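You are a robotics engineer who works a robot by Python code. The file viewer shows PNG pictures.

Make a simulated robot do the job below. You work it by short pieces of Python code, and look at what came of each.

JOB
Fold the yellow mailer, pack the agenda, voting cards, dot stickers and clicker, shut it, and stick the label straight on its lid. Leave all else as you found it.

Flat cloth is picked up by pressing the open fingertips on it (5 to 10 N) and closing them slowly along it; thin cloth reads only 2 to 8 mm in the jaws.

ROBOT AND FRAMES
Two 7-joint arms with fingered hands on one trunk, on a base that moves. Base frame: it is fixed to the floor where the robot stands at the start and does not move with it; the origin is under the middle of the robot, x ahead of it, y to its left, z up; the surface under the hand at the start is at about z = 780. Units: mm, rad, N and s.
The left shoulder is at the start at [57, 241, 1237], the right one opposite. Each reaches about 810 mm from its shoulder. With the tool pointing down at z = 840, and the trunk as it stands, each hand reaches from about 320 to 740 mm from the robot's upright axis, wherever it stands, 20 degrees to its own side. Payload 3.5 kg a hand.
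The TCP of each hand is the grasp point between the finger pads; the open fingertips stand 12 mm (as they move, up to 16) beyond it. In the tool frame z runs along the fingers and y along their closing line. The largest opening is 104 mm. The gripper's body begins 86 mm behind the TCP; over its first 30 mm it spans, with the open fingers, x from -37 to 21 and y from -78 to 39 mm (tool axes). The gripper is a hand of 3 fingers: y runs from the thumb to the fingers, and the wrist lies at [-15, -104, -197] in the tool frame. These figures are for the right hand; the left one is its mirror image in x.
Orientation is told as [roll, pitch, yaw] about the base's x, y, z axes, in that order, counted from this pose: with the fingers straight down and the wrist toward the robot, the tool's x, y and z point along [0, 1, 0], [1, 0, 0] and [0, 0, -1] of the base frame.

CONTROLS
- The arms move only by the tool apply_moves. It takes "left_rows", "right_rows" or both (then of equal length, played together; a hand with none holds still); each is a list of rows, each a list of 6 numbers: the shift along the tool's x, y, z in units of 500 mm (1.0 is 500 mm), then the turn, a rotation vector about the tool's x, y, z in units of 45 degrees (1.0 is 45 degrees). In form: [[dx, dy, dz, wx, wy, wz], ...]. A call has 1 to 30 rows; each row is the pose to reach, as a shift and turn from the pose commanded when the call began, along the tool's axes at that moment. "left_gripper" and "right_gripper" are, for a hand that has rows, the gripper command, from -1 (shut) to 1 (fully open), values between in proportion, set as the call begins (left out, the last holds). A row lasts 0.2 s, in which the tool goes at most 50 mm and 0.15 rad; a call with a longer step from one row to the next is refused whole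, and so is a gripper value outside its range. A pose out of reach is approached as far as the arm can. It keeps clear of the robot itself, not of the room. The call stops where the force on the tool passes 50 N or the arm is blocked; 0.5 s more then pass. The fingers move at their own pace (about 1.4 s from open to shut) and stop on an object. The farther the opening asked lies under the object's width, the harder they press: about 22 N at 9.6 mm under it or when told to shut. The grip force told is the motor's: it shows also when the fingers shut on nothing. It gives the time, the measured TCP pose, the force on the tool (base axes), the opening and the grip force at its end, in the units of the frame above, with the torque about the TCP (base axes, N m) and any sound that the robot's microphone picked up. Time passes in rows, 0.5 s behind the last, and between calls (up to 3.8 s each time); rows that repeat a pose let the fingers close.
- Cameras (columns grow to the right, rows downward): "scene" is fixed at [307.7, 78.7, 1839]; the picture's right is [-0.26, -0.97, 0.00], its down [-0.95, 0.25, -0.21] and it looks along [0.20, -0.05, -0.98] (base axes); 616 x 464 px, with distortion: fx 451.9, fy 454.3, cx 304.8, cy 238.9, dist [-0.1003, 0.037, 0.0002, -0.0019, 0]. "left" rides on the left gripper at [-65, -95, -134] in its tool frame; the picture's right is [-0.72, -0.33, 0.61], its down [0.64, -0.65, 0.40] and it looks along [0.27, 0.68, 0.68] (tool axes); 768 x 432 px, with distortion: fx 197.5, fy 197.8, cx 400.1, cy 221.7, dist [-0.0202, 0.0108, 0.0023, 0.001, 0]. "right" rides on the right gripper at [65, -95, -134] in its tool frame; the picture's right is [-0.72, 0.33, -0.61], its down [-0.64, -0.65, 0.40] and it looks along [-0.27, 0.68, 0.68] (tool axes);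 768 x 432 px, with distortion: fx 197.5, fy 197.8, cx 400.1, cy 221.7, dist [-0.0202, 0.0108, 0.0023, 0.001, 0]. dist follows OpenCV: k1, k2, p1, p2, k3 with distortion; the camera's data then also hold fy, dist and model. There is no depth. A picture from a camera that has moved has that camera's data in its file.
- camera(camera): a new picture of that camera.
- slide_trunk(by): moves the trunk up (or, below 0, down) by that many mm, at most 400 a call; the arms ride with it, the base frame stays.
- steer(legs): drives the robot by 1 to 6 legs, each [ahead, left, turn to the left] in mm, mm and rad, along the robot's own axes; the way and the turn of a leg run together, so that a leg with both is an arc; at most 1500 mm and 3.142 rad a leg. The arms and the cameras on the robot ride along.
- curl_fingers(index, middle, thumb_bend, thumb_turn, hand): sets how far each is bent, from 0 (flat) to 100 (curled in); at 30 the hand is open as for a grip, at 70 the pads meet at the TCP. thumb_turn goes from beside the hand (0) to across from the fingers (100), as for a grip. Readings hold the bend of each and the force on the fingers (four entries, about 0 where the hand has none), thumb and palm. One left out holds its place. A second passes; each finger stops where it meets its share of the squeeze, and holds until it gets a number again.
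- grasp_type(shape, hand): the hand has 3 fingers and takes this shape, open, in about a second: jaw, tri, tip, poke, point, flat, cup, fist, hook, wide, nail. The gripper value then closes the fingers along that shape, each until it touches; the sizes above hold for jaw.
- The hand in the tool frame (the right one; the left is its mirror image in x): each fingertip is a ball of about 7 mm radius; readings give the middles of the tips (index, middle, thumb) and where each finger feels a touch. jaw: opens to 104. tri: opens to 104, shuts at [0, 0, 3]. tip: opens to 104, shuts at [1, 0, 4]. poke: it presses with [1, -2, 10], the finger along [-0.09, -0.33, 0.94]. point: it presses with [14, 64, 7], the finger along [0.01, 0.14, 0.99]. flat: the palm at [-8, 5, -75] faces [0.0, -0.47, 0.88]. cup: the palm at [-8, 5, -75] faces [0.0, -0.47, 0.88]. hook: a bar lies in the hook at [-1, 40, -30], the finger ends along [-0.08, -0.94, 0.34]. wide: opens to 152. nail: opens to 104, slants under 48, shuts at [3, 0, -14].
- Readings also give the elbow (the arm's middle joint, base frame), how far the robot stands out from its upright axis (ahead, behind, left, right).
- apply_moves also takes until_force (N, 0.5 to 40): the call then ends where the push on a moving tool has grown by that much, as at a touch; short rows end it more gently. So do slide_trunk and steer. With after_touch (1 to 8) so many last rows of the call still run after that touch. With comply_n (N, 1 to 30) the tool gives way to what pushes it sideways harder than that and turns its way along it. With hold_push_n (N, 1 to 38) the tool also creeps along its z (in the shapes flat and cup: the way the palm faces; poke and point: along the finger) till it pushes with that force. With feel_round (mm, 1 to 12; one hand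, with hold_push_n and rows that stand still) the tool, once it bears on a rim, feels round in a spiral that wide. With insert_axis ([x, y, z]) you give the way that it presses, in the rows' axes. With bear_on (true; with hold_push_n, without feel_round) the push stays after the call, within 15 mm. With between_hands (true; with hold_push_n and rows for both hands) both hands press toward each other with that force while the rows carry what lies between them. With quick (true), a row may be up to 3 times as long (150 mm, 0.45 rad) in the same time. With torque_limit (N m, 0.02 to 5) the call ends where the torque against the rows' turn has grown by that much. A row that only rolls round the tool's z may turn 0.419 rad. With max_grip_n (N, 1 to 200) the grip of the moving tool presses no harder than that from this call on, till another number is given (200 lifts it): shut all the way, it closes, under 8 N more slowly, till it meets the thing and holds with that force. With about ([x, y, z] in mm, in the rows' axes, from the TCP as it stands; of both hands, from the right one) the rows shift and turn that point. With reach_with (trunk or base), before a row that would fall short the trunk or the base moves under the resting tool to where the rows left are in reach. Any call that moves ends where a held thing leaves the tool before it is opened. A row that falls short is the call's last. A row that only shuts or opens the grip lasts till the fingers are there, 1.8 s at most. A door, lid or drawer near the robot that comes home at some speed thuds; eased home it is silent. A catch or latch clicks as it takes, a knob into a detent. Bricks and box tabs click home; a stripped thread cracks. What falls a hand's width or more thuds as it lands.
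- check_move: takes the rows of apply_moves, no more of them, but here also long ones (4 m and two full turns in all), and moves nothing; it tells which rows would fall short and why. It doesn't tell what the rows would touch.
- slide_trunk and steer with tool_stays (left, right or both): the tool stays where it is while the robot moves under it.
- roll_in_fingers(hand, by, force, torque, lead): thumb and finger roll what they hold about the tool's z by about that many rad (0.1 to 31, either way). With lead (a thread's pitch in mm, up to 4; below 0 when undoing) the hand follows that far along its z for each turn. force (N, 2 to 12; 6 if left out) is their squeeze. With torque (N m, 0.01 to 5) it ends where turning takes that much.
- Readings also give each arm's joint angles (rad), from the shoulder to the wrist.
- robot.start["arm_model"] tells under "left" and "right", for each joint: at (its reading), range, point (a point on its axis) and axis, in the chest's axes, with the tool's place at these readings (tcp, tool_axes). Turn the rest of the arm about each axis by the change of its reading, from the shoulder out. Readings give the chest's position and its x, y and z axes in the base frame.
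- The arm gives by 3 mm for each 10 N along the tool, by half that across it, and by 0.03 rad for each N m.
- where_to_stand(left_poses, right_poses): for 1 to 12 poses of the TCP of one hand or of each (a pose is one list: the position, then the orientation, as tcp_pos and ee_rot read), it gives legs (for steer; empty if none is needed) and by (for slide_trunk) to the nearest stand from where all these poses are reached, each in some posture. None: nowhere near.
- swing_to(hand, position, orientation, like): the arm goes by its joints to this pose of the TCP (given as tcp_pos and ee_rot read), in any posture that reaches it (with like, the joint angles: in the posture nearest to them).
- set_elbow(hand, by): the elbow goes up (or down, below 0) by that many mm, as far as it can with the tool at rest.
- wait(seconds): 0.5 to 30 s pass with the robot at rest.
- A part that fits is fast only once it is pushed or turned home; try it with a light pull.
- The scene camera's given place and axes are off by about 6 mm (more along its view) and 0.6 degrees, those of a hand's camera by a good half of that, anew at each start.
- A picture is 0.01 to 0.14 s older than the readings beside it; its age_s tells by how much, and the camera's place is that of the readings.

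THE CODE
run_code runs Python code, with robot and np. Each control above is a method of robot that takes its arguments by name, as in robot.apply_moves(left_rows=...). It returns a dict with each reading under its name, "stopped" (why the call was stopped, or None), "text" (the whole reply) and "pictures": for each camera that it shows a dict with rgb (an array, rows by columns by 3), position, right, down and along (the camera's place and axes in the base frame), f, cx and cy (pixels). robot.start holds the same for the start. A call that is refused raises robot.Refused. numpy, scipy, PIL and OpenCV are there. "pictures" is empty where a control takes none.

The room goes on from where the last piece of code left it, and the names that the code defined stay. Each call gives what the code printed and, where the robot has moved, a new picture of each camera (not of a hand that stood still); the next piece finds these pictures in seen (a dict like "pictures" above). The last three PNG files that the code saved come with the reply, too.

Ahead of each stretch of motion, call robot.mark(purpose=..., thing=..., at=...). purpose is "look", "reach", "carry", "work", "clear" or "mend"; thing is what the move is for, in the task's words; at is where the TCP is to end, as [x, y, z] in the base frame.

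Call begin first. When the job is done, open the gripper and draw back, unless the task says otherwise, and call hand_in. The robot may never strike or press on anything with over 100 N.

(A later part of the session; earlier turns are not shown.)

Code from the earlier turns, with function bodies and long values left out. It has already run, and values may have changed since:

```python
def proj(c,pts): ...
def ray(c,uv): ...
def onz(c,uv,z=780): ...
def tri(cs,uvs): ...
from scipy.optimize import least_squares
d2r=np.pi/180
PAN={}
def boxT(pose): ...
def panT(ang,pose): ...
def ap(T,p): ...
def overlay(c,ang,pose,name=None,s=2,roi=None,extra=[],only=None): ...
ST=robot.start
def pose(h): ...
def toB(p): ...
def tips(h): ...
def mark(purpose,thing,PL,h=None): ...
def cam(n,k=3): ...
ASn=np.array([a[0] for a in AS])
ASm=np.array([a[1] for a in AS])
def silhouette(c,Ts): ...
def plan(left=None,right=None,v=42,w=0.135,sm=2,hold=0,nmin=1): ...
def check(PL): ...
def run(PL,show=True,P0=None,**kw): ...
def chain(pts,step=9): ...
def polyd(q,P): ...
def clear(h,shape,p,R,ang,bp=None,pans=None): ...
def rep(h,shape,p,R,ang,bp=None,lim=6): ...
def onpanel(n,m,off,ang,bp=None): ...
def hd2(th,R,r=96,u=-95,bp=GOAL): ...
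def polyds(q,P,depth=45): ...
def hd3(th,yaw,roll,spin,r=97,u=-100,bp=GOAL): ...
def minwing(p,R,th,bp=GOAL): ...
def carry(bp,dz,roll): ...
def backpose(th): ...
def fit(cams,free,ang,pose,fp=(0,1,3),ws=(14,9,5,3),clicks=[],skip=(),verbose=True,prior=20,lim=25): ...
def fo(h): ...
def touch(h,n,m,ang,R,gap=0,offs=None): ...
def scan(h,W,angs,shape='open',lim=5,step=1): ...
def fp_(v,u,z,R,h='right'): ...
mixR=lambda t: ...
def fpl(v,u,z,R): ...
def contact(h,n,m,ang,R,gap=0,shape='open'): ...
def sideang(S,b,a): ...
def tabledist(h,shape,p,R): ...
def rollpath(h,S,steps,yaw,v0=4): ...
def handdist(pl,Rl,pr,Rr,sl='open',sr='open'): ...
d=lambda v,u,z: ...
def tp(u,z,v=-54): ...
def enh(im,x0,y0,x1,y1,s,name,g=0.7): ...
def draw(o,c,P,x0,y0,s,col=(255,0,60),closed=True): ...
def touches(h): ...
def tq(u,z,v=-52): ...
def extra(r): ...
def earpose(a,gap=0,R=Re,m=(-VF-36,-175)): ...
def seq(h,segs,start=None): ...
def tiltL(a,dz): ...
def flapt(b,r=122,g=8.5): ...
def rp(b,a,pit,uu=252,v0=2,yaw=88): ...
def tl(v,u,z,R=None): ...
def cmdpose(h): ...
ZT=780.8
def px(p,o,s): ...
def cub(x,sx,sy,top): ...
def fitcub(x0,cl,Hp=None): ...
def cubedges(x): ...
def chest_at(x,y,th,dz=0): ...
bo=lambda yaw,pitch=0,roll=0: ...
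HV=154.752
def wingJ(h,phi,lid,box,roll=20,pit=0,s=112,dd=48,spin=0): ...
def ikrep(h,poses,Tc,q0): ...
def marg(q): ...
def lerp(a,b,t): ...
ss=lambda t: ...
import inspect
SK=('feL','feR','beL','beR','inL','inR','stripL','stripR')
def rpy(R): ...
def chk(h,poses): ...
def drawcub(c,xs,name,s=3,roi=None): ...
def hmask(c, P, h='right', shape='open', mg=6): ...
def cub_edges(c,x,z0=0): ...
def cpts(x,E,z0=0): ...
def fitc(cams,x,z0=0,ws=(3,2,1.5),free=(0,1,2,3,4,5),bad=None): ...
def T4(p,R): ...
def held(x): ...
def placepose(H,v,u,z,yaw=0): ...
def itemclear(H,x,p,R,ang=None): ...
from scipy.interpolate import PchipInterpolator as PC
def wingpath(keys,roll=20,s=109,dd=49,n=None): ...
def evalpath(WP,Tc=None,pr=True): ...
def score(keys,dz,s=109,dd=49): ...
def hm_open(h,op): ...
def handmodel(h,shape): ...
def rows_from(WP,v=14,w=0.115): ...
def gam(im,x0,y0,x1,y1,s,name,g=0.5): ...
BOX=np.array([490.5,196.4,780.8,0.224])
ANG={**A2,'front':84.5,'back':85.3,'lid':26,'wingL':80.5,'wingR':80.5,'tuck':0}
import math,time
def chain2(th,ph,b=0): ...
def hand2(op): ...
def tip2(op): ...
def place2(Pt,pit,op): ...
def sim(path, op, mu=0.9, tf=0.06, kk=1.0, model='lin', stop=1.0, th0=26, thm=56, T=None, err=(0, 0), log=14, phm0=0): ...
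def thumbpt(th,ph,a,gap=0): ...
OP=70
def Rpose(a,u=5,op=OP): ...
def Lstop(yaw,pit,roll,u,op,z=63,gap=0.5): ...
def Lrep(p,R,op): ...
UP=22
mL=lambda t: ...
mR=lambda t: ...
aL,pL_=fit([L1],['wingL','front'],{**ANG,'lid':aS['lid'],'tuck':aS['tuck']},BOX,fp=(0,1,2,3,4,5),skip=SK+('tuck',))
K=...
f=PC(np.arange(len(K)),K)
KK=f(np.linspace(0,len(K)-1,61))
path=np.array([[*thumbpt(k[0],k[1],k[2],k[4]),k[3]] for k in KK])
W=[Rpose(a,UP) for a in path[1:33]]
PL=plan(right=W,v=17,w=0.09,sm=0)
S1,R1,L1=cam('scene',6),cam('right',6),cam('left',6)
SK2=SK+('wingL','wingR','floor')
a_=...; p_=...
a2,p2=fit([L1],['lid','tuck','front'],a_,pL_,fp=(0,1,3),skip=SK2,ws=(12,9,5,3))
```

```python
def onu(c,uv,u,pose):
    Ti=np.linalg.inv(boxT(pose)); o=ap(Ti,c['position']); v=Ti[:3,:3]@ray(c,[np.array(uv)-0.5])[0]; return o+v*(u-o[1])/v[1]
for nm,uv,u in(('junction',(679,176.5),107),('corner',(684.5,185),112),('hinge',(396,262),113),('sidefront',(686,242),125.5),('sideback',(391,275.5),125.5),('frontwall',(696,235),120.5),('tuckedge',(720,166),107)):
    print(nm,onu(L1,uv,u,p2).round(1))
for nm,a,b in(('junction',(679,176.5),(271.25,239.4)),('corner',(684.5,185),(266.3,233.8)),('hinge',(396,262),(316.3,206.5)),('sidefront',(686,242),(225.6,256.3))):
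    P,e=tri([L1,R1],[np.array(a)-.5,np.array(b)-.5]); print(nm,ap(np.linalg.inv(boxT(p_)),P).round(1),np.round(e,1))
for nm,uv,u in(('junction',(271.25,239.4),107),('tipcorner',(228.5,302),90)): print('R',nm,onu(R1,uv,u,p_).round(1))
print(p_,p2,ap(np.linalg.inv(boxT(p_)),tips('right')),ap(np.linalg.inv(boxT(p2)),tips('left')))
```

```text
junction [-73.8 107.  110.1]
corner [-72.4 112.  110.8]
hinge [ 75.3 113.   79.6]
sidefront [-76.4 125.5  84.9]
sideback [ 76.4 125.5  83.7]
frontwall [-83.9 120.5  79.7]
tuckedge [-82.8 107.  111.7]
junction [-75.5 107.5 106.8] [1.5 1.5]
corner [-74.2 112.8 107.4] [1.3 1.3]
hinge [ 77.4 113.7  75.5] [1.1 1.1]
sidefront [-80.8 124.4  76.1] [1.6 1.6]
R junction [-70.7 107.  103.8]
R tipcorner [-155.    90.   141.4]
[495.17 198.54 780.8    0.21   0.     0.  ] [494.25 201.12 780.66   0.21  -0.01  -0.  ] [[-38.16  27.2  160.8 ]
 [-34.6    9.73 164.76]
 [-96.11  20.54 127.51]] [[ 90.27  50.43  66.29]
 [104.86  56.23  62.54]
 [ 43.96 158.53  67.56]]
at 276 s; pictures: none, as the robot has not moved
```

```python
Ti=np.linalg.inv(boxT(p_)); p,R=pose('right'); print(ST['right_fingertips'],ST['right_bend'],ap(Ti,p+R@ST['right_touch'][2]))
P,e=tri([L1,R1],[(651,45.5),(362,331)]); print(ap(Ti,P),e)
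# tuck end line from scene+right
def line_fit(x):
    r=[]
    for c,pts in((R1,[(240,315.5),(270,333.5),(330,368.5),(400,408)]),(S1,[(240.5,333),(270,318),(295,305)])):
        A=ap(boxT(p_),[[x[0],-50,x[1]],[x[0],50,x[1]]])-c['position']; n=np.cross(*A); n/=np.linalg.norm(n); r+=list(ray(c,pts)@n*np.linalg.norm(A[0]))
    return r
gam(R1['rgb'],220,280,420,432,6,'a.png',0.6); gam(S1['rgb'],190,280,320,350,9,'b.png',0.8)
o=R1['rgb'].copy()
print(proj(R1,tips('right')),proj(L1,tips('right')))
```

```text
[[6.2, 31.9, 5.2], [-11.3, 36.8, 3.4], [0.2, -35.0, 4.7]] [50.0, 47.0, 41.0, 99.0] [-96.55  24.07 116.87]
[-107.29   16.49  113.34] [0.6223772272507112, 0.6223772272507836]
[[395.66 235.92]
 [411.22 242.67]
 [371.56 304.82]] [[520.39  24.41]
 [505.05  12.11]
 [638.6   28.62]]
at 276 s; pictures: a.png, b.png
```

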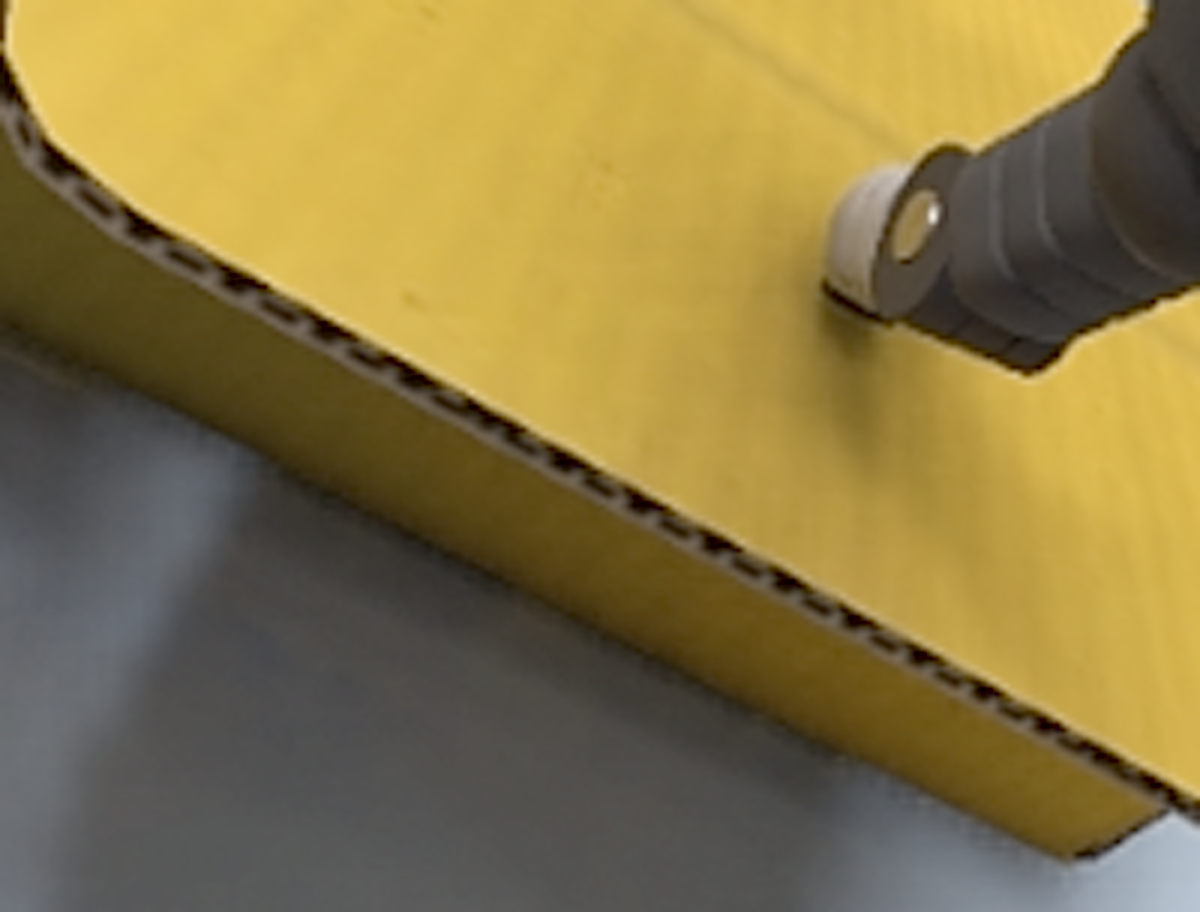

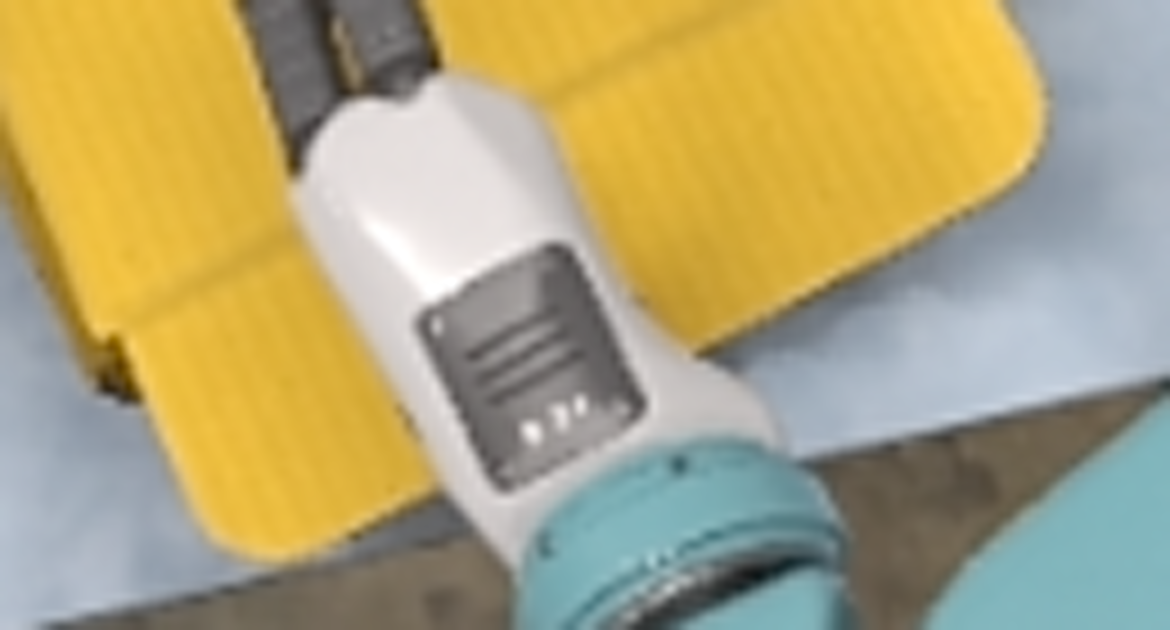

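```python
BOX=np.array([495.0,198.0,780.8,0.212]); LL,LT=155.5,67.
def ch(e,ph,hv=78.5):
    e=e*d2r; e2=e-ph*d2r; H=np.array([hv,75.5]); l=np.array([-math.cos(e),math.sin(e)]); t=np.array([-math.cos(e2),math.sin(e2)])
    return H,H+LL*l,H+LL*l+LT*t,l,t,np.array([l[1],-l[0]]),np.array([t[1],-t[0]])
def sim2(path,op,mu=0.9,tf=0.06,t0=0.08,kk=1.0,gap=3.0,err=(0,0),log=14,e0=12,ph0=0,fw0=3.5,notch=False,dL=0,phm=0,thm=78,hv0=0):
    global LL
    LL0=LL; LL=LL0+dL
    dt=3e-4; n=len(path); sub=330; x=np.array([-e0*d2r,ph0*d2r,0.,hv0*1e-3,fw0*1e-3]); w=np.zeros(5); I=np.array([4e-4,3e-5,0.3,0.04,0.02]); mx=[thm*d2r,phm*d2r]; out=[]
    S,N=hand2(op); q=S[:,:2]-tip2(op); rad=S[:,2]*1e-3; ft=np.zeros(len(S)); fw=np.zeros(2); ff=fb=fc=fh=0.; Pp=None
    for i in range(n-1):
      for j in range(sub):
        a=path[i]+(path[i+1]-path[i])*j/sub; c,s=math.cos(a[2]*d2r),math.sin(a[2]*d2r)
        P=np.c_[a[0]+err[0]+c*q[:,0]+s*q[:,1],a[1]+err[1]+s*q[:,0]-c*q[:,1]]*1e-3; V=np.zeros_like(P) if Pp is None else (P-Pp)/dt; Pp=P
        H,C,Tp,l,t,nl,nt=ch(-x[0]/d2r,x[1]/d2r,78.5+(x[2]+x[3])*1e3); H=H*1e-3;C=C*1e-3;Tp=Tp*1e-3; Q=np.zeros(5); Fh=np.zeros(2)
        def jac(p,on):
            r=p-H; r2=p-C; return np.array([[-r[1],-r2[1]*on,1.,1.,0],[r[0],r2[0]*on,0.,0,0]])
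        s1=np.clip((P-H)@l,0,LL*1e-3); s2=np.clip((P-C)@t,0,LT*1e-3); c1=H+s1[:,None]*l; c2=C+s2[:,None]*t
        d1=np.hypot(*(P-c1).T); d2_=np.hypot(*(P-c2).T); on=d2_<d1; dd_=np.where(on,d2_,d1); pen=rad+1.3e-3-dd_; act=np.nonzero(pen>0)[0]; ft[pen<=0]=0; info=[]
        for k in act:
            cp=c2[k] if on[k] else c1[k]; nn=(cp-P[k])/dd_[k]; tt=np.array([-nn[1],nn[0]]); J=jac(cp,on[k]); rel=V[k]-J@w
            kn=1700/max(1,len(act))**.5; Fn=max(0,kn*pen[k]+2*rel@nn); ft[k]=np.clip(ft[k]+kn*dt*(rel@tt),-mu*Fn,mu*Fn); F=Fn*nn+ft[k]*tt; Q+=J.T@F; Fh+=F; info.append('%s%s%d'%(N[k][0],'T' if on[k] else 'L',1e3*(s2[k] if on[k] else s1[k])))
        A=np.array([-0.0794+x[2],0.001]); Bq=np.array([-0.0794+x[2]-x[4],0.0757]); wd=(Bq-A)/np.linalg.norm(Bq-A)
        for m in(0,1):
            onb=1
            if m==0:
                cp=C+np.clip((Bq-C)@t,0,LT*1e-3)*t; o=Bq; cl=H+np.clip((Bq-H)@l,0,LL*1e-3)*l
                if np.hypot(*(cl-o))<np.hypot(*(cp-o)): cp=cl; onb=0
            else: cp=Tp; o=A+np.clip((Tp-A)@wd,0,0.0747)*wd
            dv=cp-o; D=math.hypot(*dv)
            if D<2.7e-3:
                nn=dv/D; tt=np.array([-nn[1],nn[0]]); J=jac(cp,onb); J[0,2]=0; J[0,4]=o[1]/0.076; rel=-J@w; Fn=max(0,20000*(2.7e-3-D)+2*rel@nn); fw[m]=np.clip(fw[m]+6000*dt*(rel@tt),-.45*Fn,.45*Fn); Q+=J.T@(Fn*nn+fw[m]*tt); info.append('w%d:%.0f'%(m,Fn))
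            else: fw[m]=0
        th=math.pi/2+x[0]+x[3]/0.076; mx[0]=max(mx[0],th); tl=0.25*kk*(th-0.5*mx[0]); Q[0]-=tl; Q[3]+=(0.17*kk-tl)/0.076
        mx[1]=max(mx[1],x[1]); fc=np.clip(fc+3*dt*w[1],-t0,t0); Q[1]-=fc+(0.19*kk-t0)/(0.785)*(x[1]-0.5*mx[1])
        Q[3]+=max(0,-x[3])*2e4-max(0,x[3]-0.006)*2e4; Q[4]+=2.0*kk+max(0,-x[4])*2e4-max(0,x[4]-fw0*1e-3)*2e4
        fh=np.clip(fh+3000*dt*w[3],-0.7,0.7); Q[3]-=fh
        ff=np.clip(ff+8*dt*w[0],-tf,tf); Q[0]-=ff
        Nn=max(0,2.7-Fh[1]); fb=np.clip(fb+5000*dt*w[2],-.45*Nn,.45*Nn); Fs=max(0,2000*(x[2]+0.87*x[3]-gap*1e-3)); Q[2]-=fb+Fs; Q[3]-=0.87*Fs
        Q-=w*np.array([0.01,0.003,5,8,8]); w+=Q/I*dt; x+=w*dt
      if (i+1)%max(1,(n//log))==0 or i==n-2: out.append('%2d e%3.0f ph%4.0f b%5.1f bk%4.1f fr%4.1f tip(%.0f,%.0f) F%s %s'%(i+1,-x[0]/d2r,x[1]/d2r,x[2]*1e3,x[3]*1e3,x[4]*1e3,(Tp[0]-Bq[0])*1e3,Tp[1]*1e3,Fh.round(1),' '.join(info[:2]+info[-1:] if len(info)>2 else info)))
    LL=LL0
    return out
def tp(e,ph,a,gap=0,hv=78.5):
    H,C,Tp,l,t,nl,nt=ch(e,ph,hv); return C+a*t+(8.6+gap)*nt
KF=np.array([(12,1,31,30,0,78.5),(12.5,0,54,24,0,78.5),(1.5,4,56,22,-1,78.5),(2,35,55,36,-2,79),(6,66,54,52,-2.5,80),(12,83,53,54,-2,81),(21,94,52,52,-2,81.5),(28.5,102,51.5,50,-2,81.5),(27.5,111,50,50,-2.2,81.5),(19.5,108,49,50,-2.2,81.5)],float)
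def mk(KF,n): 
    KK=PC(np.arange(len(KF)),KF)(np.linspace(0,len(KF)-1,n)); return np.array([[*tp(k[0],k[1],k[2],k[4],k[5]),k[3]] for k in KK]),KK
path,KK=mk(KF,37); print(path[::2].round(0).tolist())
for kw in(dict(mu=1.0),dict(mu=0.6,tf=0.1),dict(mu=0.7,tf=0.1,fw0=6,dL=-2,err=(-2,-3)),dict(mu=0.7,tf=0.1,fw0=2,dL=2,err=(2,3))):
    print(kw); print('\n'.join(sim2(path,OP,log=12,**kw)))
```

```text
[[-102.0, 122.0, 30.0], [-117.0, 127.0, 26.0], [-124.0, 129.0, 24.0], [-130.0, 108.0, 23.0], [-133.0, 85.0, 22.0], [-132.0, 72.0, 27.0], [-126.0, 57.0, 36.0], [-117.0, 49.0, 45.0], [-107.0, 48.0, 52.0], [-100.0, 52.0, 53.0], [-95.0, 60.0, 54.0], [-90.0, 71.0, 53.0], [-85.0, 83.0, 52.0], [-81.0, 96.0, 51.0], [-76.0, 102.0, 50.0], [-71.0, 100.0, 50.0], [-68.0, 98.0, 50.0], [-70.0, 92.0, 50.0], [-73.0, 79.0, 50.0]]
{'mu': 1.0}
 3 e 13 ph   0 b -0.2 bk-0.0 fr 3.6 tip(-56,124) F[-0.6 -0.4] tT51
 6 e  7 ph   1 b -0.3 bk-0.1 fr 3.6 tip(-60,102) F[-1.3 -1. ] tT55
 9 e  1 ph   8 b -0.4 bk-0.1 fr 3.6 tip(-61,71) F[-1.6 -2. ] tT55 w0:1
12 e  2 ph  37 b -0.2 bk-0.1 fr 2.3 tip(-50,44) F[-0.8 -4.2] tT54 w0:5
15 e  3 ph  55 b  1.6 bk 0.1 fr 0.2 tip(-38,31) F[ 2.6 -2.1] tT50 w0:3
18 e  6 ph  68 b  4.7 bk-0.0 fr 2.6 tip(-26,33) F[ 4.6 -0.1] tT48 w0:2
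21 e 12 ph  80 b  4.7 bk 0.3 fr 3.6 tip(-15,45) F[ 4.2 -0.2] tT48 w0:0
24 e 19 ph  89 b  4.5 bk 0.9 fr 3.6 tip(-7,64) F[ 4.2 -0.5] tT48 w0:0
27 e 26 ph  96 b  4.4 bk 1.3 fr 3.6 tip(-0,81) F[ 4.1 -0.8] tT48
30 e 27 ph 104 b  4.4 bk 1.5 fr 3.6 tip(9,81) F[ 4.2 -0.9] tT48
33 e 26 ph 107 b  4.4 bk 1.5 fr 3.6 tip(13,77) F[ 4.2 -1.6] tT48
36 e 19 ph 106 b  4.3 bk 1.1 fr 3.6 tip(12,59) F[ 2.7 -1.3] tT47
{'mu': 0.6, 'tf': 0.1}
 3 e 13 ph   0 b -0.1 bk-0.0 fr 3.6 tip(-56,124) F[-0.3 -0.3] tT51
 6 e  7 ph   1 b -0.2 bk-0.0 fr 3.6 tip(-59,102) F[-0.9 -1.3] tT55
 9 e  1 ph   8 b -0.2 bk-0.1 fr 3.6 tip(-61,71) F[-0.8 -1.9] tT55 w0:1
12 e  2 ph  37 b  0.0 bk-0.1 fr 2.3 tip(-50,44) F[ 0.2 -3.4] tT54 w0:4
15 e  3 ph  53 b  3.7 bk-0.0 fr 0.6 tip(-40,32) F[ 2.6 -2.2] tT52 w0:3
18 e  3 ph  60 b  4.8 bk-0.1 fr-0.0 tip(-34,28) F[ 4.9 -0.2] tT42 w0:3
21 e  4 ph  60 b  5.2 bk-0.0 fr 0.8 tip(-34,30) F[ 5.8 -0.3] tT28 w0:2
24 e  6 ph  59 b  5.3 bk 0.2 fr 3.6 tip(-34,39) F[ 5.  -0.6] tT16
27 e 10 ph  58 b  5.2 bk 1.0 fr 3.6 tip(-35,53) F[ 6.  -1.1] tT8
30 e 10 ph  59 b  5.1 bk 4.4 fr 3.6 tip(-31,53) F[11.1 -2.5] tT6
33 e  9 ph  59 b  5.1 bk 6.0 fr 3.6 tip(-29,49) F[13.6 -3.5] tT6
36 e  6 ph  56 b  2.0 bk 1.5 fr 3.6 tip(-35,41) F[-0.  -1.8] tT7 tT10
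{'mu': 0.7, 'tf': 0.1, 'fw0': 6, 'dL': -2, 'err': (-2, -3)}
 3 e 12 ph   1 b -0.1 bk-0.0 fr 6.1 tip(-52,120) F[-0.6 -0.5] tT54
 6 e  6 ph   2 b -0.2 bk-0.1 fr 6.1 tip(-55,98) F[-1.  -1.3] tT58
 9 e  2 ph  12 b -0.2 bk-0.1 fr 6.1 tip(-56,69) F[-1.  -2.1] tT59 w0:2
12 e  3 ph  40 b  0.0 bk-0.1 fr 3.5 tip(-46,45) F[ 0.1 -3.8] tT61 w0:5
15 e  4 ph  57 b  2.2 bk 0.1 fr 0.7 tip(-35,34) F[ 2.5 -2. ] tT59 w0:3
18 e  7 ph  68 b  4.6 bk-0.0 fr 2.2 tip(-25,37) F[4.3 0.2] tT56 w0:2
21 e 13 ph  79 b  4.9 bk 0.0 fr 4.1 tip(-15,49) F[4.9 0.3] tT55 w0:2
24 e 20 ph  87 b  5.0 bk 0.2 fr 6.0 tip(-6,68) F[ 5.7 -0.1] tT55 w0:2
27 e 28 ph  94 b  4.6 bk 0.9 fr 6.1 tip(3,85) F[ 3.7 -0.3] tT56
30 e 28 ph 101 b  4.5 bk 1.1 fr 6.1 tip(11,85) F[ 3.7 -0.4] tT55
33 e 27 ph 105 b  4.5 bk 1.0 fr 6.1 tip(14,81) F[ 3.5 -1.3] tT55
36 e 21 ph 103 b  4.4 bk 0.6 fr 6.1 tip(12,63) F[ 2.  -1.4] tT55
{'mu': 0.7, 'tf': 0.1, 'fw0': 2, 'dL': 2, 'err': (2, 3)}
 3 e 14 ph   0 b -0.0 bk-0.0 fr 2.1 tip(-58,128) F[-0.3 -0.2] tT48
 6 e  8 ph   1 b -0.2 bk-0.1 fr 2.1 tip(-63,105) F[-1.1 -1.2] tT51
 9 e  1 ph   4 b -0.2 bk-0.1 fr 2.1 tip(-64,75) F[-1.  -1.8] tT51 w0:1
12 e  2 ph  34 b -0.0 bk-0.1 fr 1.6 tip(-55,44) F[-0.2 -3.5] tT48 w0:4
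15 e  2 ph  52 b  3.6 bk-0.0 fr 0.6 tip(-42,30) F[ 3.1 -1.7] tT45 w0:3
18 e  6 ph  69 b  4.6 bk 0.6 fr 2.1 tip(-26,31) F[4.4 0.2] tT42
21 e 11 ph  82 b  4.5 bk 0.9 fr 2.1 tip(-15,43) F[ 4.5 -0. ] tT42
24 e 18 ph  92 b  4.4 bk 1.4 fr 2.1 tip(-8,61) F[ 4.6 -0.4] tT42
27 e 25 ph  98 b  4.3 bk 1.8 fr 2.1 tip(-1,79) F[ 4.7 -0.8] tT42
30 e 26 ph 107 b  4.3 bk 1.9 fr 2.1 tip(10,78) F[ 4.9 -1. ] tT42
33 e 25 ph 111 b  4.3 bk 1.9 fr 2.1 tip(14,75) F[ 4.9 -2. ] tT42
36 e 18 ph 110 b  4.2 bk 1.6 fr 2.1 tip(14,57) F[ 3.6 -1.7] tT42
at 276 s; pictures: none, as the robot has not moved
```

```python
KF=np.array([(12,1,31,30,0,78.5),(12.5,0,54,24,0,78.5),(1.5,4,56,22,-1,78.5),(1.8,35,55.5,36,-2,79),(3,60,54,50,-2.5,81),(6,76,53,56,-2.5,82.5),(13,87,52.5,55,-2.3,83),(21,96,52,52,-2.3,83.5),(28.5,103,51.5,50,-2.3,84),(27.5,111,50,50,-2.4,84),(19.5,108,49,50,-2.2,84)],float)
path,KK=mk(KF,41); print(path[::2].round(0).tolist())
for kw in(dict(mu=0.6,tf=0.1),dict(mu=0.5,tf=0.06),dict(mu=1,tf=0.06,fw0=6,dL=-2,err=(-2,-3))):
    print(kw); print('\n'.join(sim2(path,OP,log=10,**kw)))
def Rp(path,us): return [Rpose(a,u) for a,u in zip(path,us)]
us=np.interp(np.arange(41),[0,5],[20.5,0]); FP=Rp(path,us)
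print(toB(FP[0][0]),toB(pose('right')[0]))
print(check({'right':FP[1::2]}))
print(min(handdist(*pose('left'),p,R,104,OP)[0] for p,R in FP[::4]),min((p+handmodel('right',OP)[0][:,:3]@R.T)[:,2].min()-ZT for p,R in FP))
```

```text
[[-102.0, 122.0, 30.0], [-117.0, 127.0, 26.0], [-124.0, 129.0, 24.0], [-130.0, 108.0, 23.0], [-133.0, 85.0, 22.0], [-133.0, 72.0, 27.0], [-126.0, 56.0, 36.0], [-118.0, 46.0, 44.0], [-109.0, 42.0, 50.0], [-102.0, 41.0, 54.0], [-96.0, 44.0, 56.0], [-92.0, 52.0, 56.0], [-89.0, 62.0, 55.0], [-85.0, 72.0, 54.0], [-81.0, 83.0, 52.0], [-77.0, 95.0, 51.0], [-72.0, 102.0, 50.0], [-68.0, 100.0, 50.0], [-66.0, 98.0, 50.0], [-67.0, 92.0, 50.0], [-70.0, 79.0, 50.0]]
{'mu': 0.6, 'tf': 0.1}
 4 e 13 ph   0 b -0.1 bk-0.0 fr 3.6 tip(-56,124) F[-0.3 -0.3] tT53
 8 e  1 ph   3 b -0.2 bk-0.1 fr 3.6 tip(-61,77) F[-0.9 -1.6] tT55 w0:0
12 e  2 ph  38 b  0.0 bk-0.1 fr 2.2 tip(-50,43) F[ 0.3 -3.4] tT55 w0:4
16 e  3 ph  62 b  1.0 bk-0.1 fr-0.2 tip(-32,27) F[ 2.8 -3.1] tT53 w0:7
20 e  4 ph  69 b  5.9 bk-0.4 fr-0.4 tip(-26,24) F[6.1 0.7] tT47 w0:9
24 e 10 ph  80 b  6.0 bk-0.1 fr 1.9 tip(-16,39) F[5.6 0.4] tT44 w0:2
28 e 18 ph  91 b  6.1 bk-0.0 fr 2.3 tip(-8,60) F[ 6.7 -0.1] tT44 w0:2
32 e 26 ph 101 b  5.4 bk 0.6 fr 3.6 tip(5,79) F[ 4.5 -0.6] tT44
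36 e 25 ph 110 b  5.4 bk 0.7 fr 3.6 tip(16,76) F[ 4.7 -1.2] tT44
40 e 18 ph 109 b  5.2 bk 0.2 fr 3.6 tip(15,56) F[ 3.  -1.6] tT44
{'mu': 0.5, 'tf': 0.06}
 4 e 13 ph   1 b -0.1 bk-0.0 fr 3.6 tip(-56,124) F[-0.4 -0.4] tT53
 8 e  1 ph   3 b -0.1 bk-0.0 fr 3.6 tip(-61,77) F[-0.8 -1.7] tT55 w0:1
12 e  2 ph  38 b  0.1 bk-0.1 fr 2.2 tip(-50,43) F[ 0.5 -3.2] tT55 w0:4
16 e  3 ph  62 b  1.2 bk-0.1 fr-0.2 tip(-32,27) F[ 2.8 -3. ] tT53 w0:6
20 e  4 ph  69 b  5.8 bk-0.4 fr-0.4 tip(-26,24) F[6.  0.2] tT47 w0:10
24 e  7 ph  75 b  5.9 bk-0.1 fr 1.3 tip(-20,32) F[6. 0.] tT37 w0:2
28 e 15 ph  87 b  6.1 bk-0.0 fr 2.7 tip(-10,53) F[ 7.4 -0.5] tT37 w0:2
32 e 23 ph  95 b  6.0 bk 0.9 fr 0.9 tip(-4,73) F[ 8.6 -1.4] tT37 w0:2
36 e 23 ph  89 b  3.3 bk 2.9 fr 3.6 tip(-6,75) F[ 5.1 -2.1] tT30
40 e 16 ph  87 b  3.6 bk 1.8 fr 2.3 tip(-10,56) F[ 5.6 -4.1] tT31 w0:2
{'mu': 1, 'tf': 0.06, 'fw0': 6, 'dL': -2, 'err': (-2, -3)}
 4 e 12 ph   1 b -0.2 bk-0.0 fr 6.1 tip(-52,120) F[-0.6 -0.4] tT57
 8 e  1 ph   6 b -0.4 bk-0.1 fr 6.1 tip(-56,74) F[-1.6 -1.9] tT59 w0:1
12 e  4 ph  41 b -0.2 bk-0.1 fr 3.4 tip(-45,44) F[-0.6 -4.4] tT62 w0:5
16 e  4 ph  63 b  0.5 bk-0.3 fr-0.3 tip(-31,30) F[ 2.9 -3.9] tT60 w0:10
20 e  5 ph  70 b  6.0 bk-0.4 fr-0.4 tip(-25,29) F[6.2 0.5] tT56 w0:9
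24 e 13 ph  82 b  5.8 bk-0.1 fr 1.8 tip(-13,47) F[4.7 0.2] tT56 w0:2
28 e 21 ph  91 b  5.9 bk-0.1 fr 2.4 tip(-5,68) F[ 5.5 -0.2] tT56 w0:2
32 e 29 ph 101 b  5.0 bk 0.5 fr 6.1 tip(9,88) F[ 3.6 -0.6] tT57
36 e 29 ph 108 b  5.0 bk 0.5 fr 6.1 tip(17,84) F[ 3.6 -1. ] tT56
40 e 21 ph 106 b  4.7 bk 0.1 fr 6.1 tip(15,65) F[ 2.  -1.1] tT56
[-66.99  20.5  145.52] [-67.99  21.08 149.2 ]
20 rows; every row is in reach
108.5 41.053661365140215
at 276 s; pictures: scene
```

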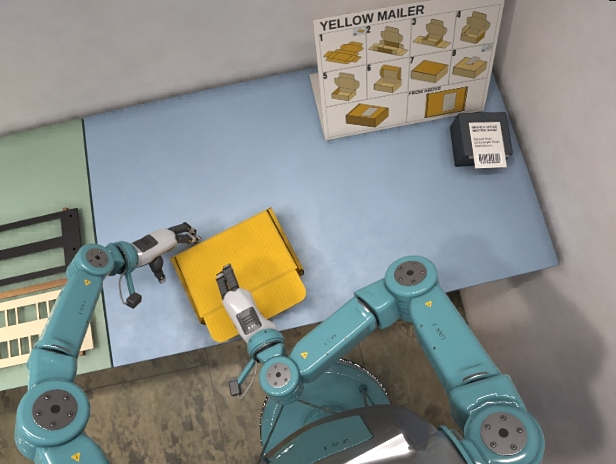

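```python
off=lambda i: np.array([0,0,3.0*np.clip(1-(i-4)/10,0,1)])
W=[(FP[i][0]+off(i),FP[i][1]) for i in range(1,18)]
PL=plan(right=W,v=14,w=0.08,sm=1); print(len(PL['right']),KK[17])
mark('work','yellow mailer',PL)
r=run(PL)
print([toB(t).round(1).tolist() for t in tips('right')],path[17],ST['right_fingertips'],ST.get('right_touch'),ST.get('left_touch'))
S1,R1,L1=cam('scene',4),cam('right',4),cam('left',4)
gam(L1['rgb'],370,60,768,320,3,'a.png',0.8); gam(R1['rgb'],150,150,560,432,3,'b.png',0.7)
```

```text
14 [ 3.51 64.63 53.71 52.12 -2.5  81.44]
t 279.6 stopped: None {}
  l box [ 72.3 110.8  65.2] rot [-0.2 -0.  -0.9] F [4.0, 2.2, 0.3] T [-0.03, -0.03, 0.25] open 99.0 grip 0.1 ff [3.8, 0.0, 0.0, 0.1, 0.0, 0.0] q [ 1.63  0.28 -2.3   0.83 -0.22  0.74  1.97]
  r box [-83.3  -0.5  76.7] rot [-0.01 -0.9   0.22] F [-5.6, -3.5, 2.0] T [-0.17, 0.25, 0.03] open 68.5 grip 0.1 ff [0.0, 0.0, 0.1, 0.1, 6.2, 0.0] q [ 0.82  0.26 -1.86  1.77 -0.89 -1.74  1.79]
[[-53.4, 5.6, 107.4], [-54.7, -11.1, 107.2], [-108.2, -1.9, 40.6]] [-105.05   40.95   52.12] [[6.0, 42.7, 4.2], [-10.7, 41.6, 3.4], [-1.3, -43.8, 3.0]] [None, None, [1.9, -48.4, 9.7]] [[-8.9, 56.8, 5.1], None, None]
at 280 s; pictures: scene, right, a.png, b.png
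```

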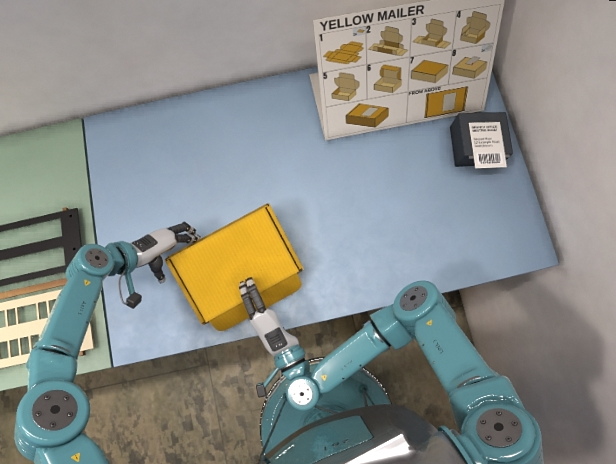

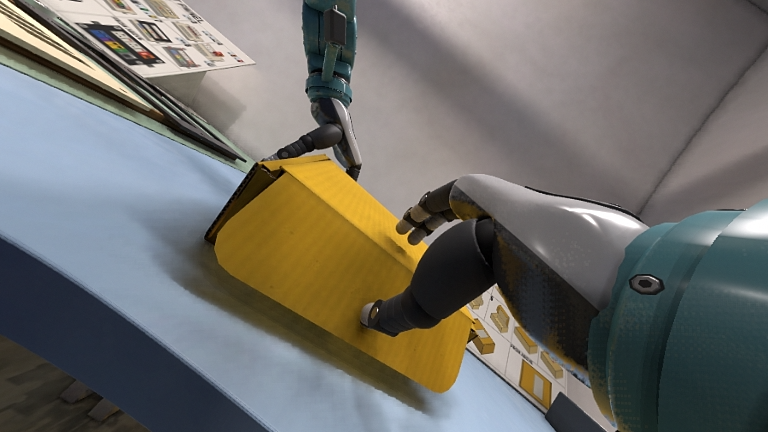

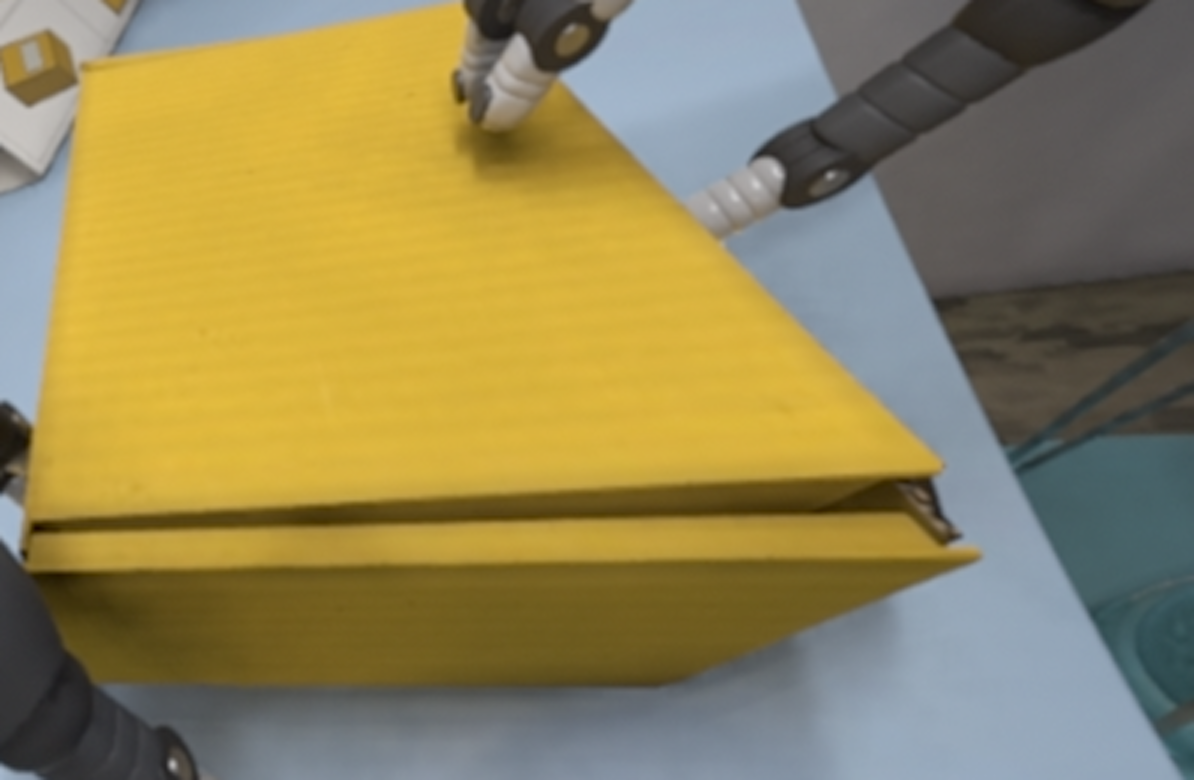

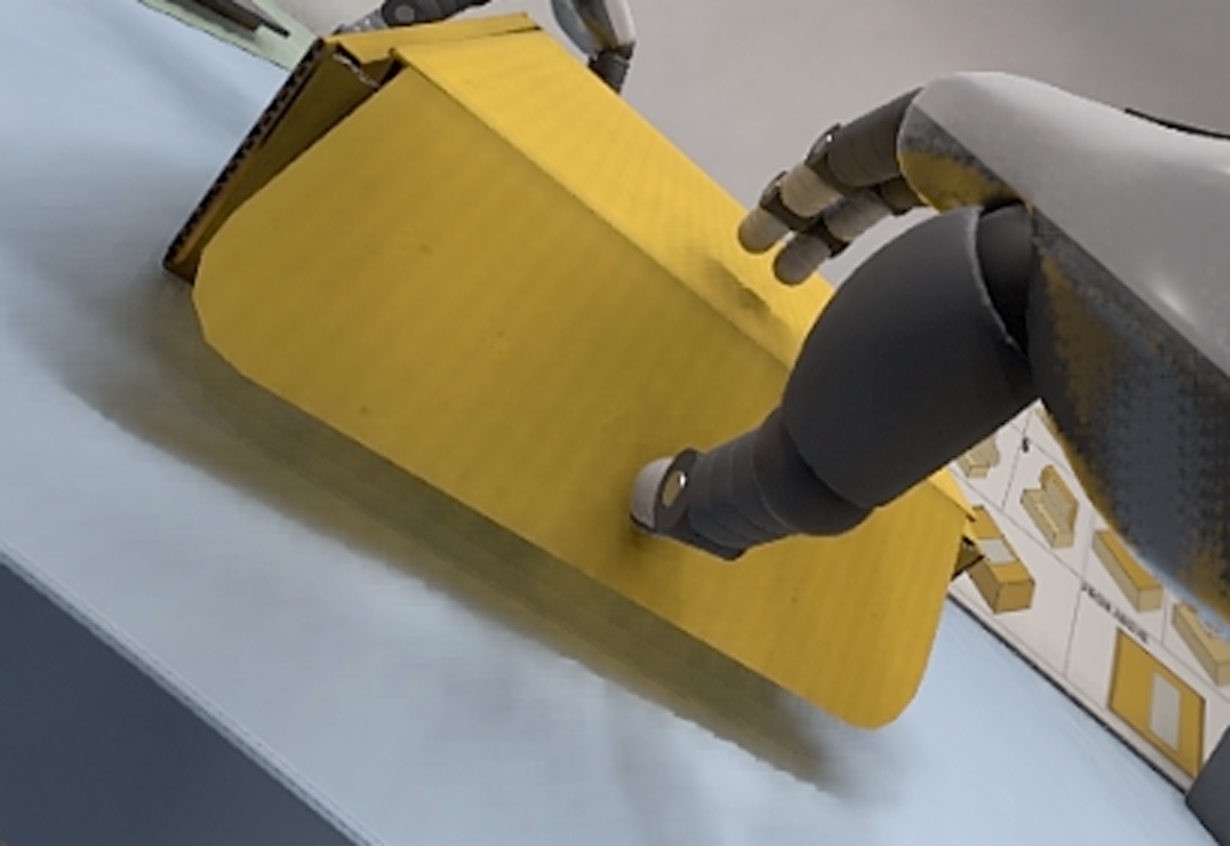

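```python
import copy
PAN0=copy.deepcopy(PAN); ASm0=ASm.copy()
def setlid(L,T):
    global ASm
    c0=307.52; c1=HV+L; PAN['lid']['poly']=PAN0['lid']['poly'].copy(); PAN['lid']['poly'][:,0]=HV+(PAN0['lid']['poly'][:,0]-HV)*L/(c0-HV)
    PAN['tuck']['poly']=PAN0['tuck']['poly'].copy(); PAN['tuck']['poly'][:,0]=c1+(PAN0['tuck']['poly'][:,0]-c0)*T/68.5; PAN['tuck']['h0']=np.array([c1,0,1.])
    ASm=ASm0.copy(); k=ASn=='lid'; ASm[k,0]=HV+(ASm0[k,0]-HV)*L/(c0-HV); k=ASn=='tuck'; ASm[k,0]=c1+(ASm0[k,0]-c0)*T/68.5
setlid(155.5,67)
A3={**ANG,'lid':87,'tuck':60,'wingL':89,'wingR':89,'front':92,'back':91}
cl=[]
a_,p_=fit([S1,R1],['lid','tuck','front','back'],A3,[498,203,ZT,0.26],skip=SK+('wingL','wingR'),ws=(12,9,5,3))
a2,p2=fit([L1],['lid','front','back'],a_,np.r_[p_[:4]+[-0.5,3.5,-0.1,0],-0.01,0],fp=(0,1,3),skip=SK2,ws=(12,9,5,3))
ON=('lid','tuck','sideL','stripL','sideR','stripR','front','back')
overlay(L1,a2,p2,'a.png',3,(370,60,768,320),only=ON); overlay(R1,a_,p_,'b.png',3,(150,140,520,432),only=ON); overlay(S1,a_,p_,'c.png',5,(130,170,330,360),only=ON);
Ti=np.linalg.inv(boxT(p_)); print(ap(Ti,tips('right')),ap(np.linalg.inv(boxT(p2)),tips('left')))
```

```text
n [129, 15] med 0.2 pose [495.14 195.45 780.8    0.23   0.     0.  ] {'lid': (92.2, 0.5), 'tuck': (52.9, 0.6), 'front': (92.0, 20.0), 'back': (84.0, 0.4)}
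n [89] med 0.29 pose [489.42 195.46 780.7    0.24  -0.01   0.  ] {'lid': (104.5, 0.9), 'front': (92.0, 20.0), 'back': (61.7, 1.4)}
[[ -52.78    9.14  107.44]
 [ -54.48   -7.52  107.18]
 [-107.79    2.71   40.58]] [[100.81  53.52  64.68]
 [114.63  59.41  60.21]
 [ 55.72 162.87  65.13]]
at 280 s; pictures: a.png, b.png, c.png
```

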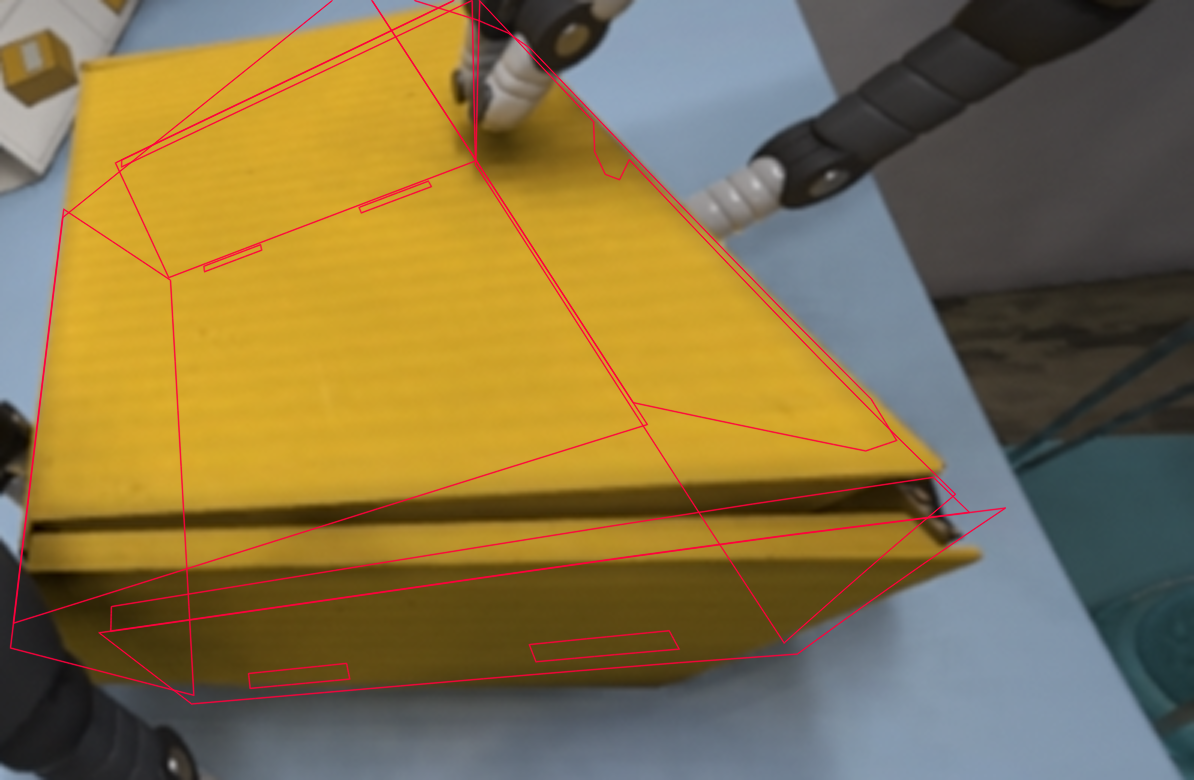

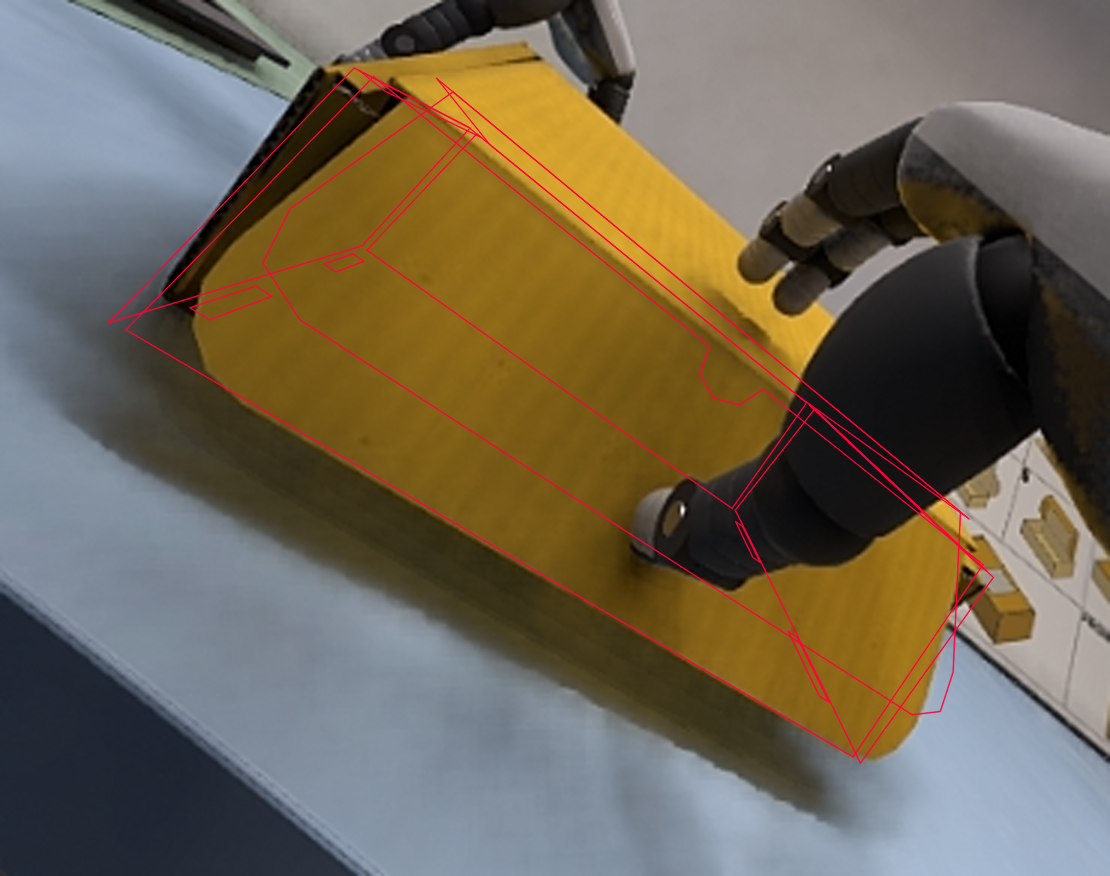

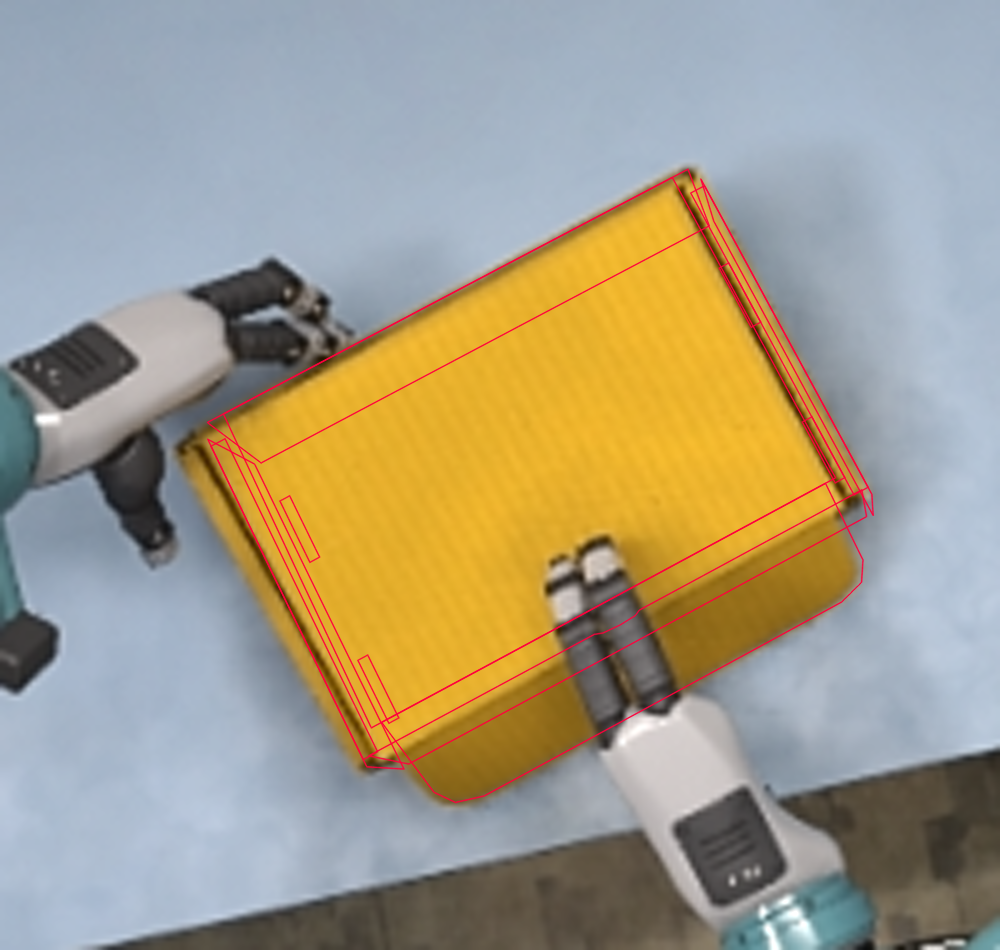

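```python
def pfit(obs,ang,pose,free,fp=(0,1,2,3,4,5),offL=np.array([-0.5,3.0,0])):
    pose=np.r_[pose,np.zeros(6-len(pose))].astype(float); fp=list(fp); a0=np.array([ang[k] for k in free],float)
    def un(x):
        p=pose.copy(); p[fp]=x[:len(fp)]; return {**ang,**dict(zip(free,x[len(fp):]))},p
    def f(x):
        a,p=un(x); Ts=panT(a,p); r=[(x[len(fp):]-a0)/15]
        for c,n,m,uv in obs:
            P=ap(Ts[n],m)+(offL if c is L1 else 0); r.append((proj(c,P)[0]-np.array(uv)+0.5)*np.clip(np.linalg.norm(P-c['position'])/c['f'],0.7,1.3))
        return np.concatenate(r)
    s=least_squares(f,np.r_[pose[fp],a0],loss='soft_l1',f_scale=1.5); a,p=un(s.x); print(p.round(3),{k:round(float(a[k]),1) for k in free},'res',np.abs(s.fun[len(free):]).reshape(-1,2).max(1).round(1)); return a,p
np.set_printoptions(precision=3)
Ts=panT(A3,[0,0,0,0]); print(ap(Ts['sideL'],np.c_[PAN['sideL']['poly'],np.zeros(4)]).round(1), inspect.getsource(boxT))
X,U,Z=79.4,124.5,78
c1=HV+155.5
obs=[(S1,'floor',[X,U,Z],(165.6,259.6)),(S1,'floor',[-X,U,Z],(202,324)),(S1,'floor',[X,-U,Z],(269.4,203.6)),(S1,'floor',[-X,-U,Z],(303,269)),
(L1,'floor',[-X,U,Z],(696.7,244.3)),(L1,'floor',[-X,U,0.5],(591.7,288.3)),(L1,'lid',[c1,112,0],(684.3,215.7)),(L1,'lid',[HV,113,0],(380.7,234)),(L1,'floor',[X,-U,Z],(397.3,81.7)),(L1,'floor',[X,U,Z],(377.3,250.7)),
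(R1,'floor',[-X,U,Z],(256.7,162.7)),(R1,'floor',[-X,U,0.5],(204.3,238.3)),(R1,'floor',[X,U,Z],(325,154.3)),(R1,'tuck',[c1+1,107,0],(286,171)),(R1,'tuck',[c1+67,90,0],(233.3,275)),(R1,'tuck',[c1+67,-90,0],(436.7,392.7)),(R1,'tuck',[c1+1,-107,0],(470.7,321.7))]
a_,p_=pfit(obs,A3,[495,203,ZT+10,0.26,0,0],['lid','tuck','back'])
p2=p_+[-0.5,3,0,0,0,0]
overlay(L1,a_,p2,'a.png',3,(370,60,768,320),only=ON); overlay(R1,a_,p_,'b.png',3,(150,140,520,432),only=ON); overlay(S1,a_,p_,'c.png',5,(130,170,330,360),only=ON);
Ti=np.linalg.inv(boxT(p_)); print(ap(Ti,tips('right')),ap(np.linalg.inv(boxT(p2)),tips('left')))
print((ap(boxT(p_),[[a,b,0] for a in(-X,X) for b in(-U,U)])-[0,0,ZT]))
```

```text
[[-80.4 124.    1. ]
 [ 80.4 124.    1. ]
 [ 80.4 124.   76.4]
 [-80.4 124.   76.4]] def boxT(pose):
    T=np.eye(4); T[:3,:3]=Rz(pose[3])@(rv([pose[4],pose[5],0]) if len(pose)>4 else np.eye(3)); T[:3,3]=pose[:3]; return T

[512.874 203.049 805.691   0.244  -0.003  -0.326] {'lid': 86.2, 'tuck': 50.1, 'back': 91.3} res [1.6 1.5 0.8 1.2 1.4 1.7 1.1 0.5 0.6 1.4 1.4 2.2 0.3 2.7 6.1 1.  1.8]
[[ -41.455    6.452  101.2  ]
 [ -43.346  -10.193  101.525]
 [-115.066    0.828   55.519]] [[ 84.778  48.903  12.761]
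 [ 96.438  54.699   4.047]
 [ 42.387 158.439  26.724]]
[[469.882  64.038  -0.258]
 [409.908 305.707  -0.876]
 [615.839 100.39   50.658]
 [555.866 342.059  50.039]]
at 280 s; pictures: a.png, b.png, c.png
```

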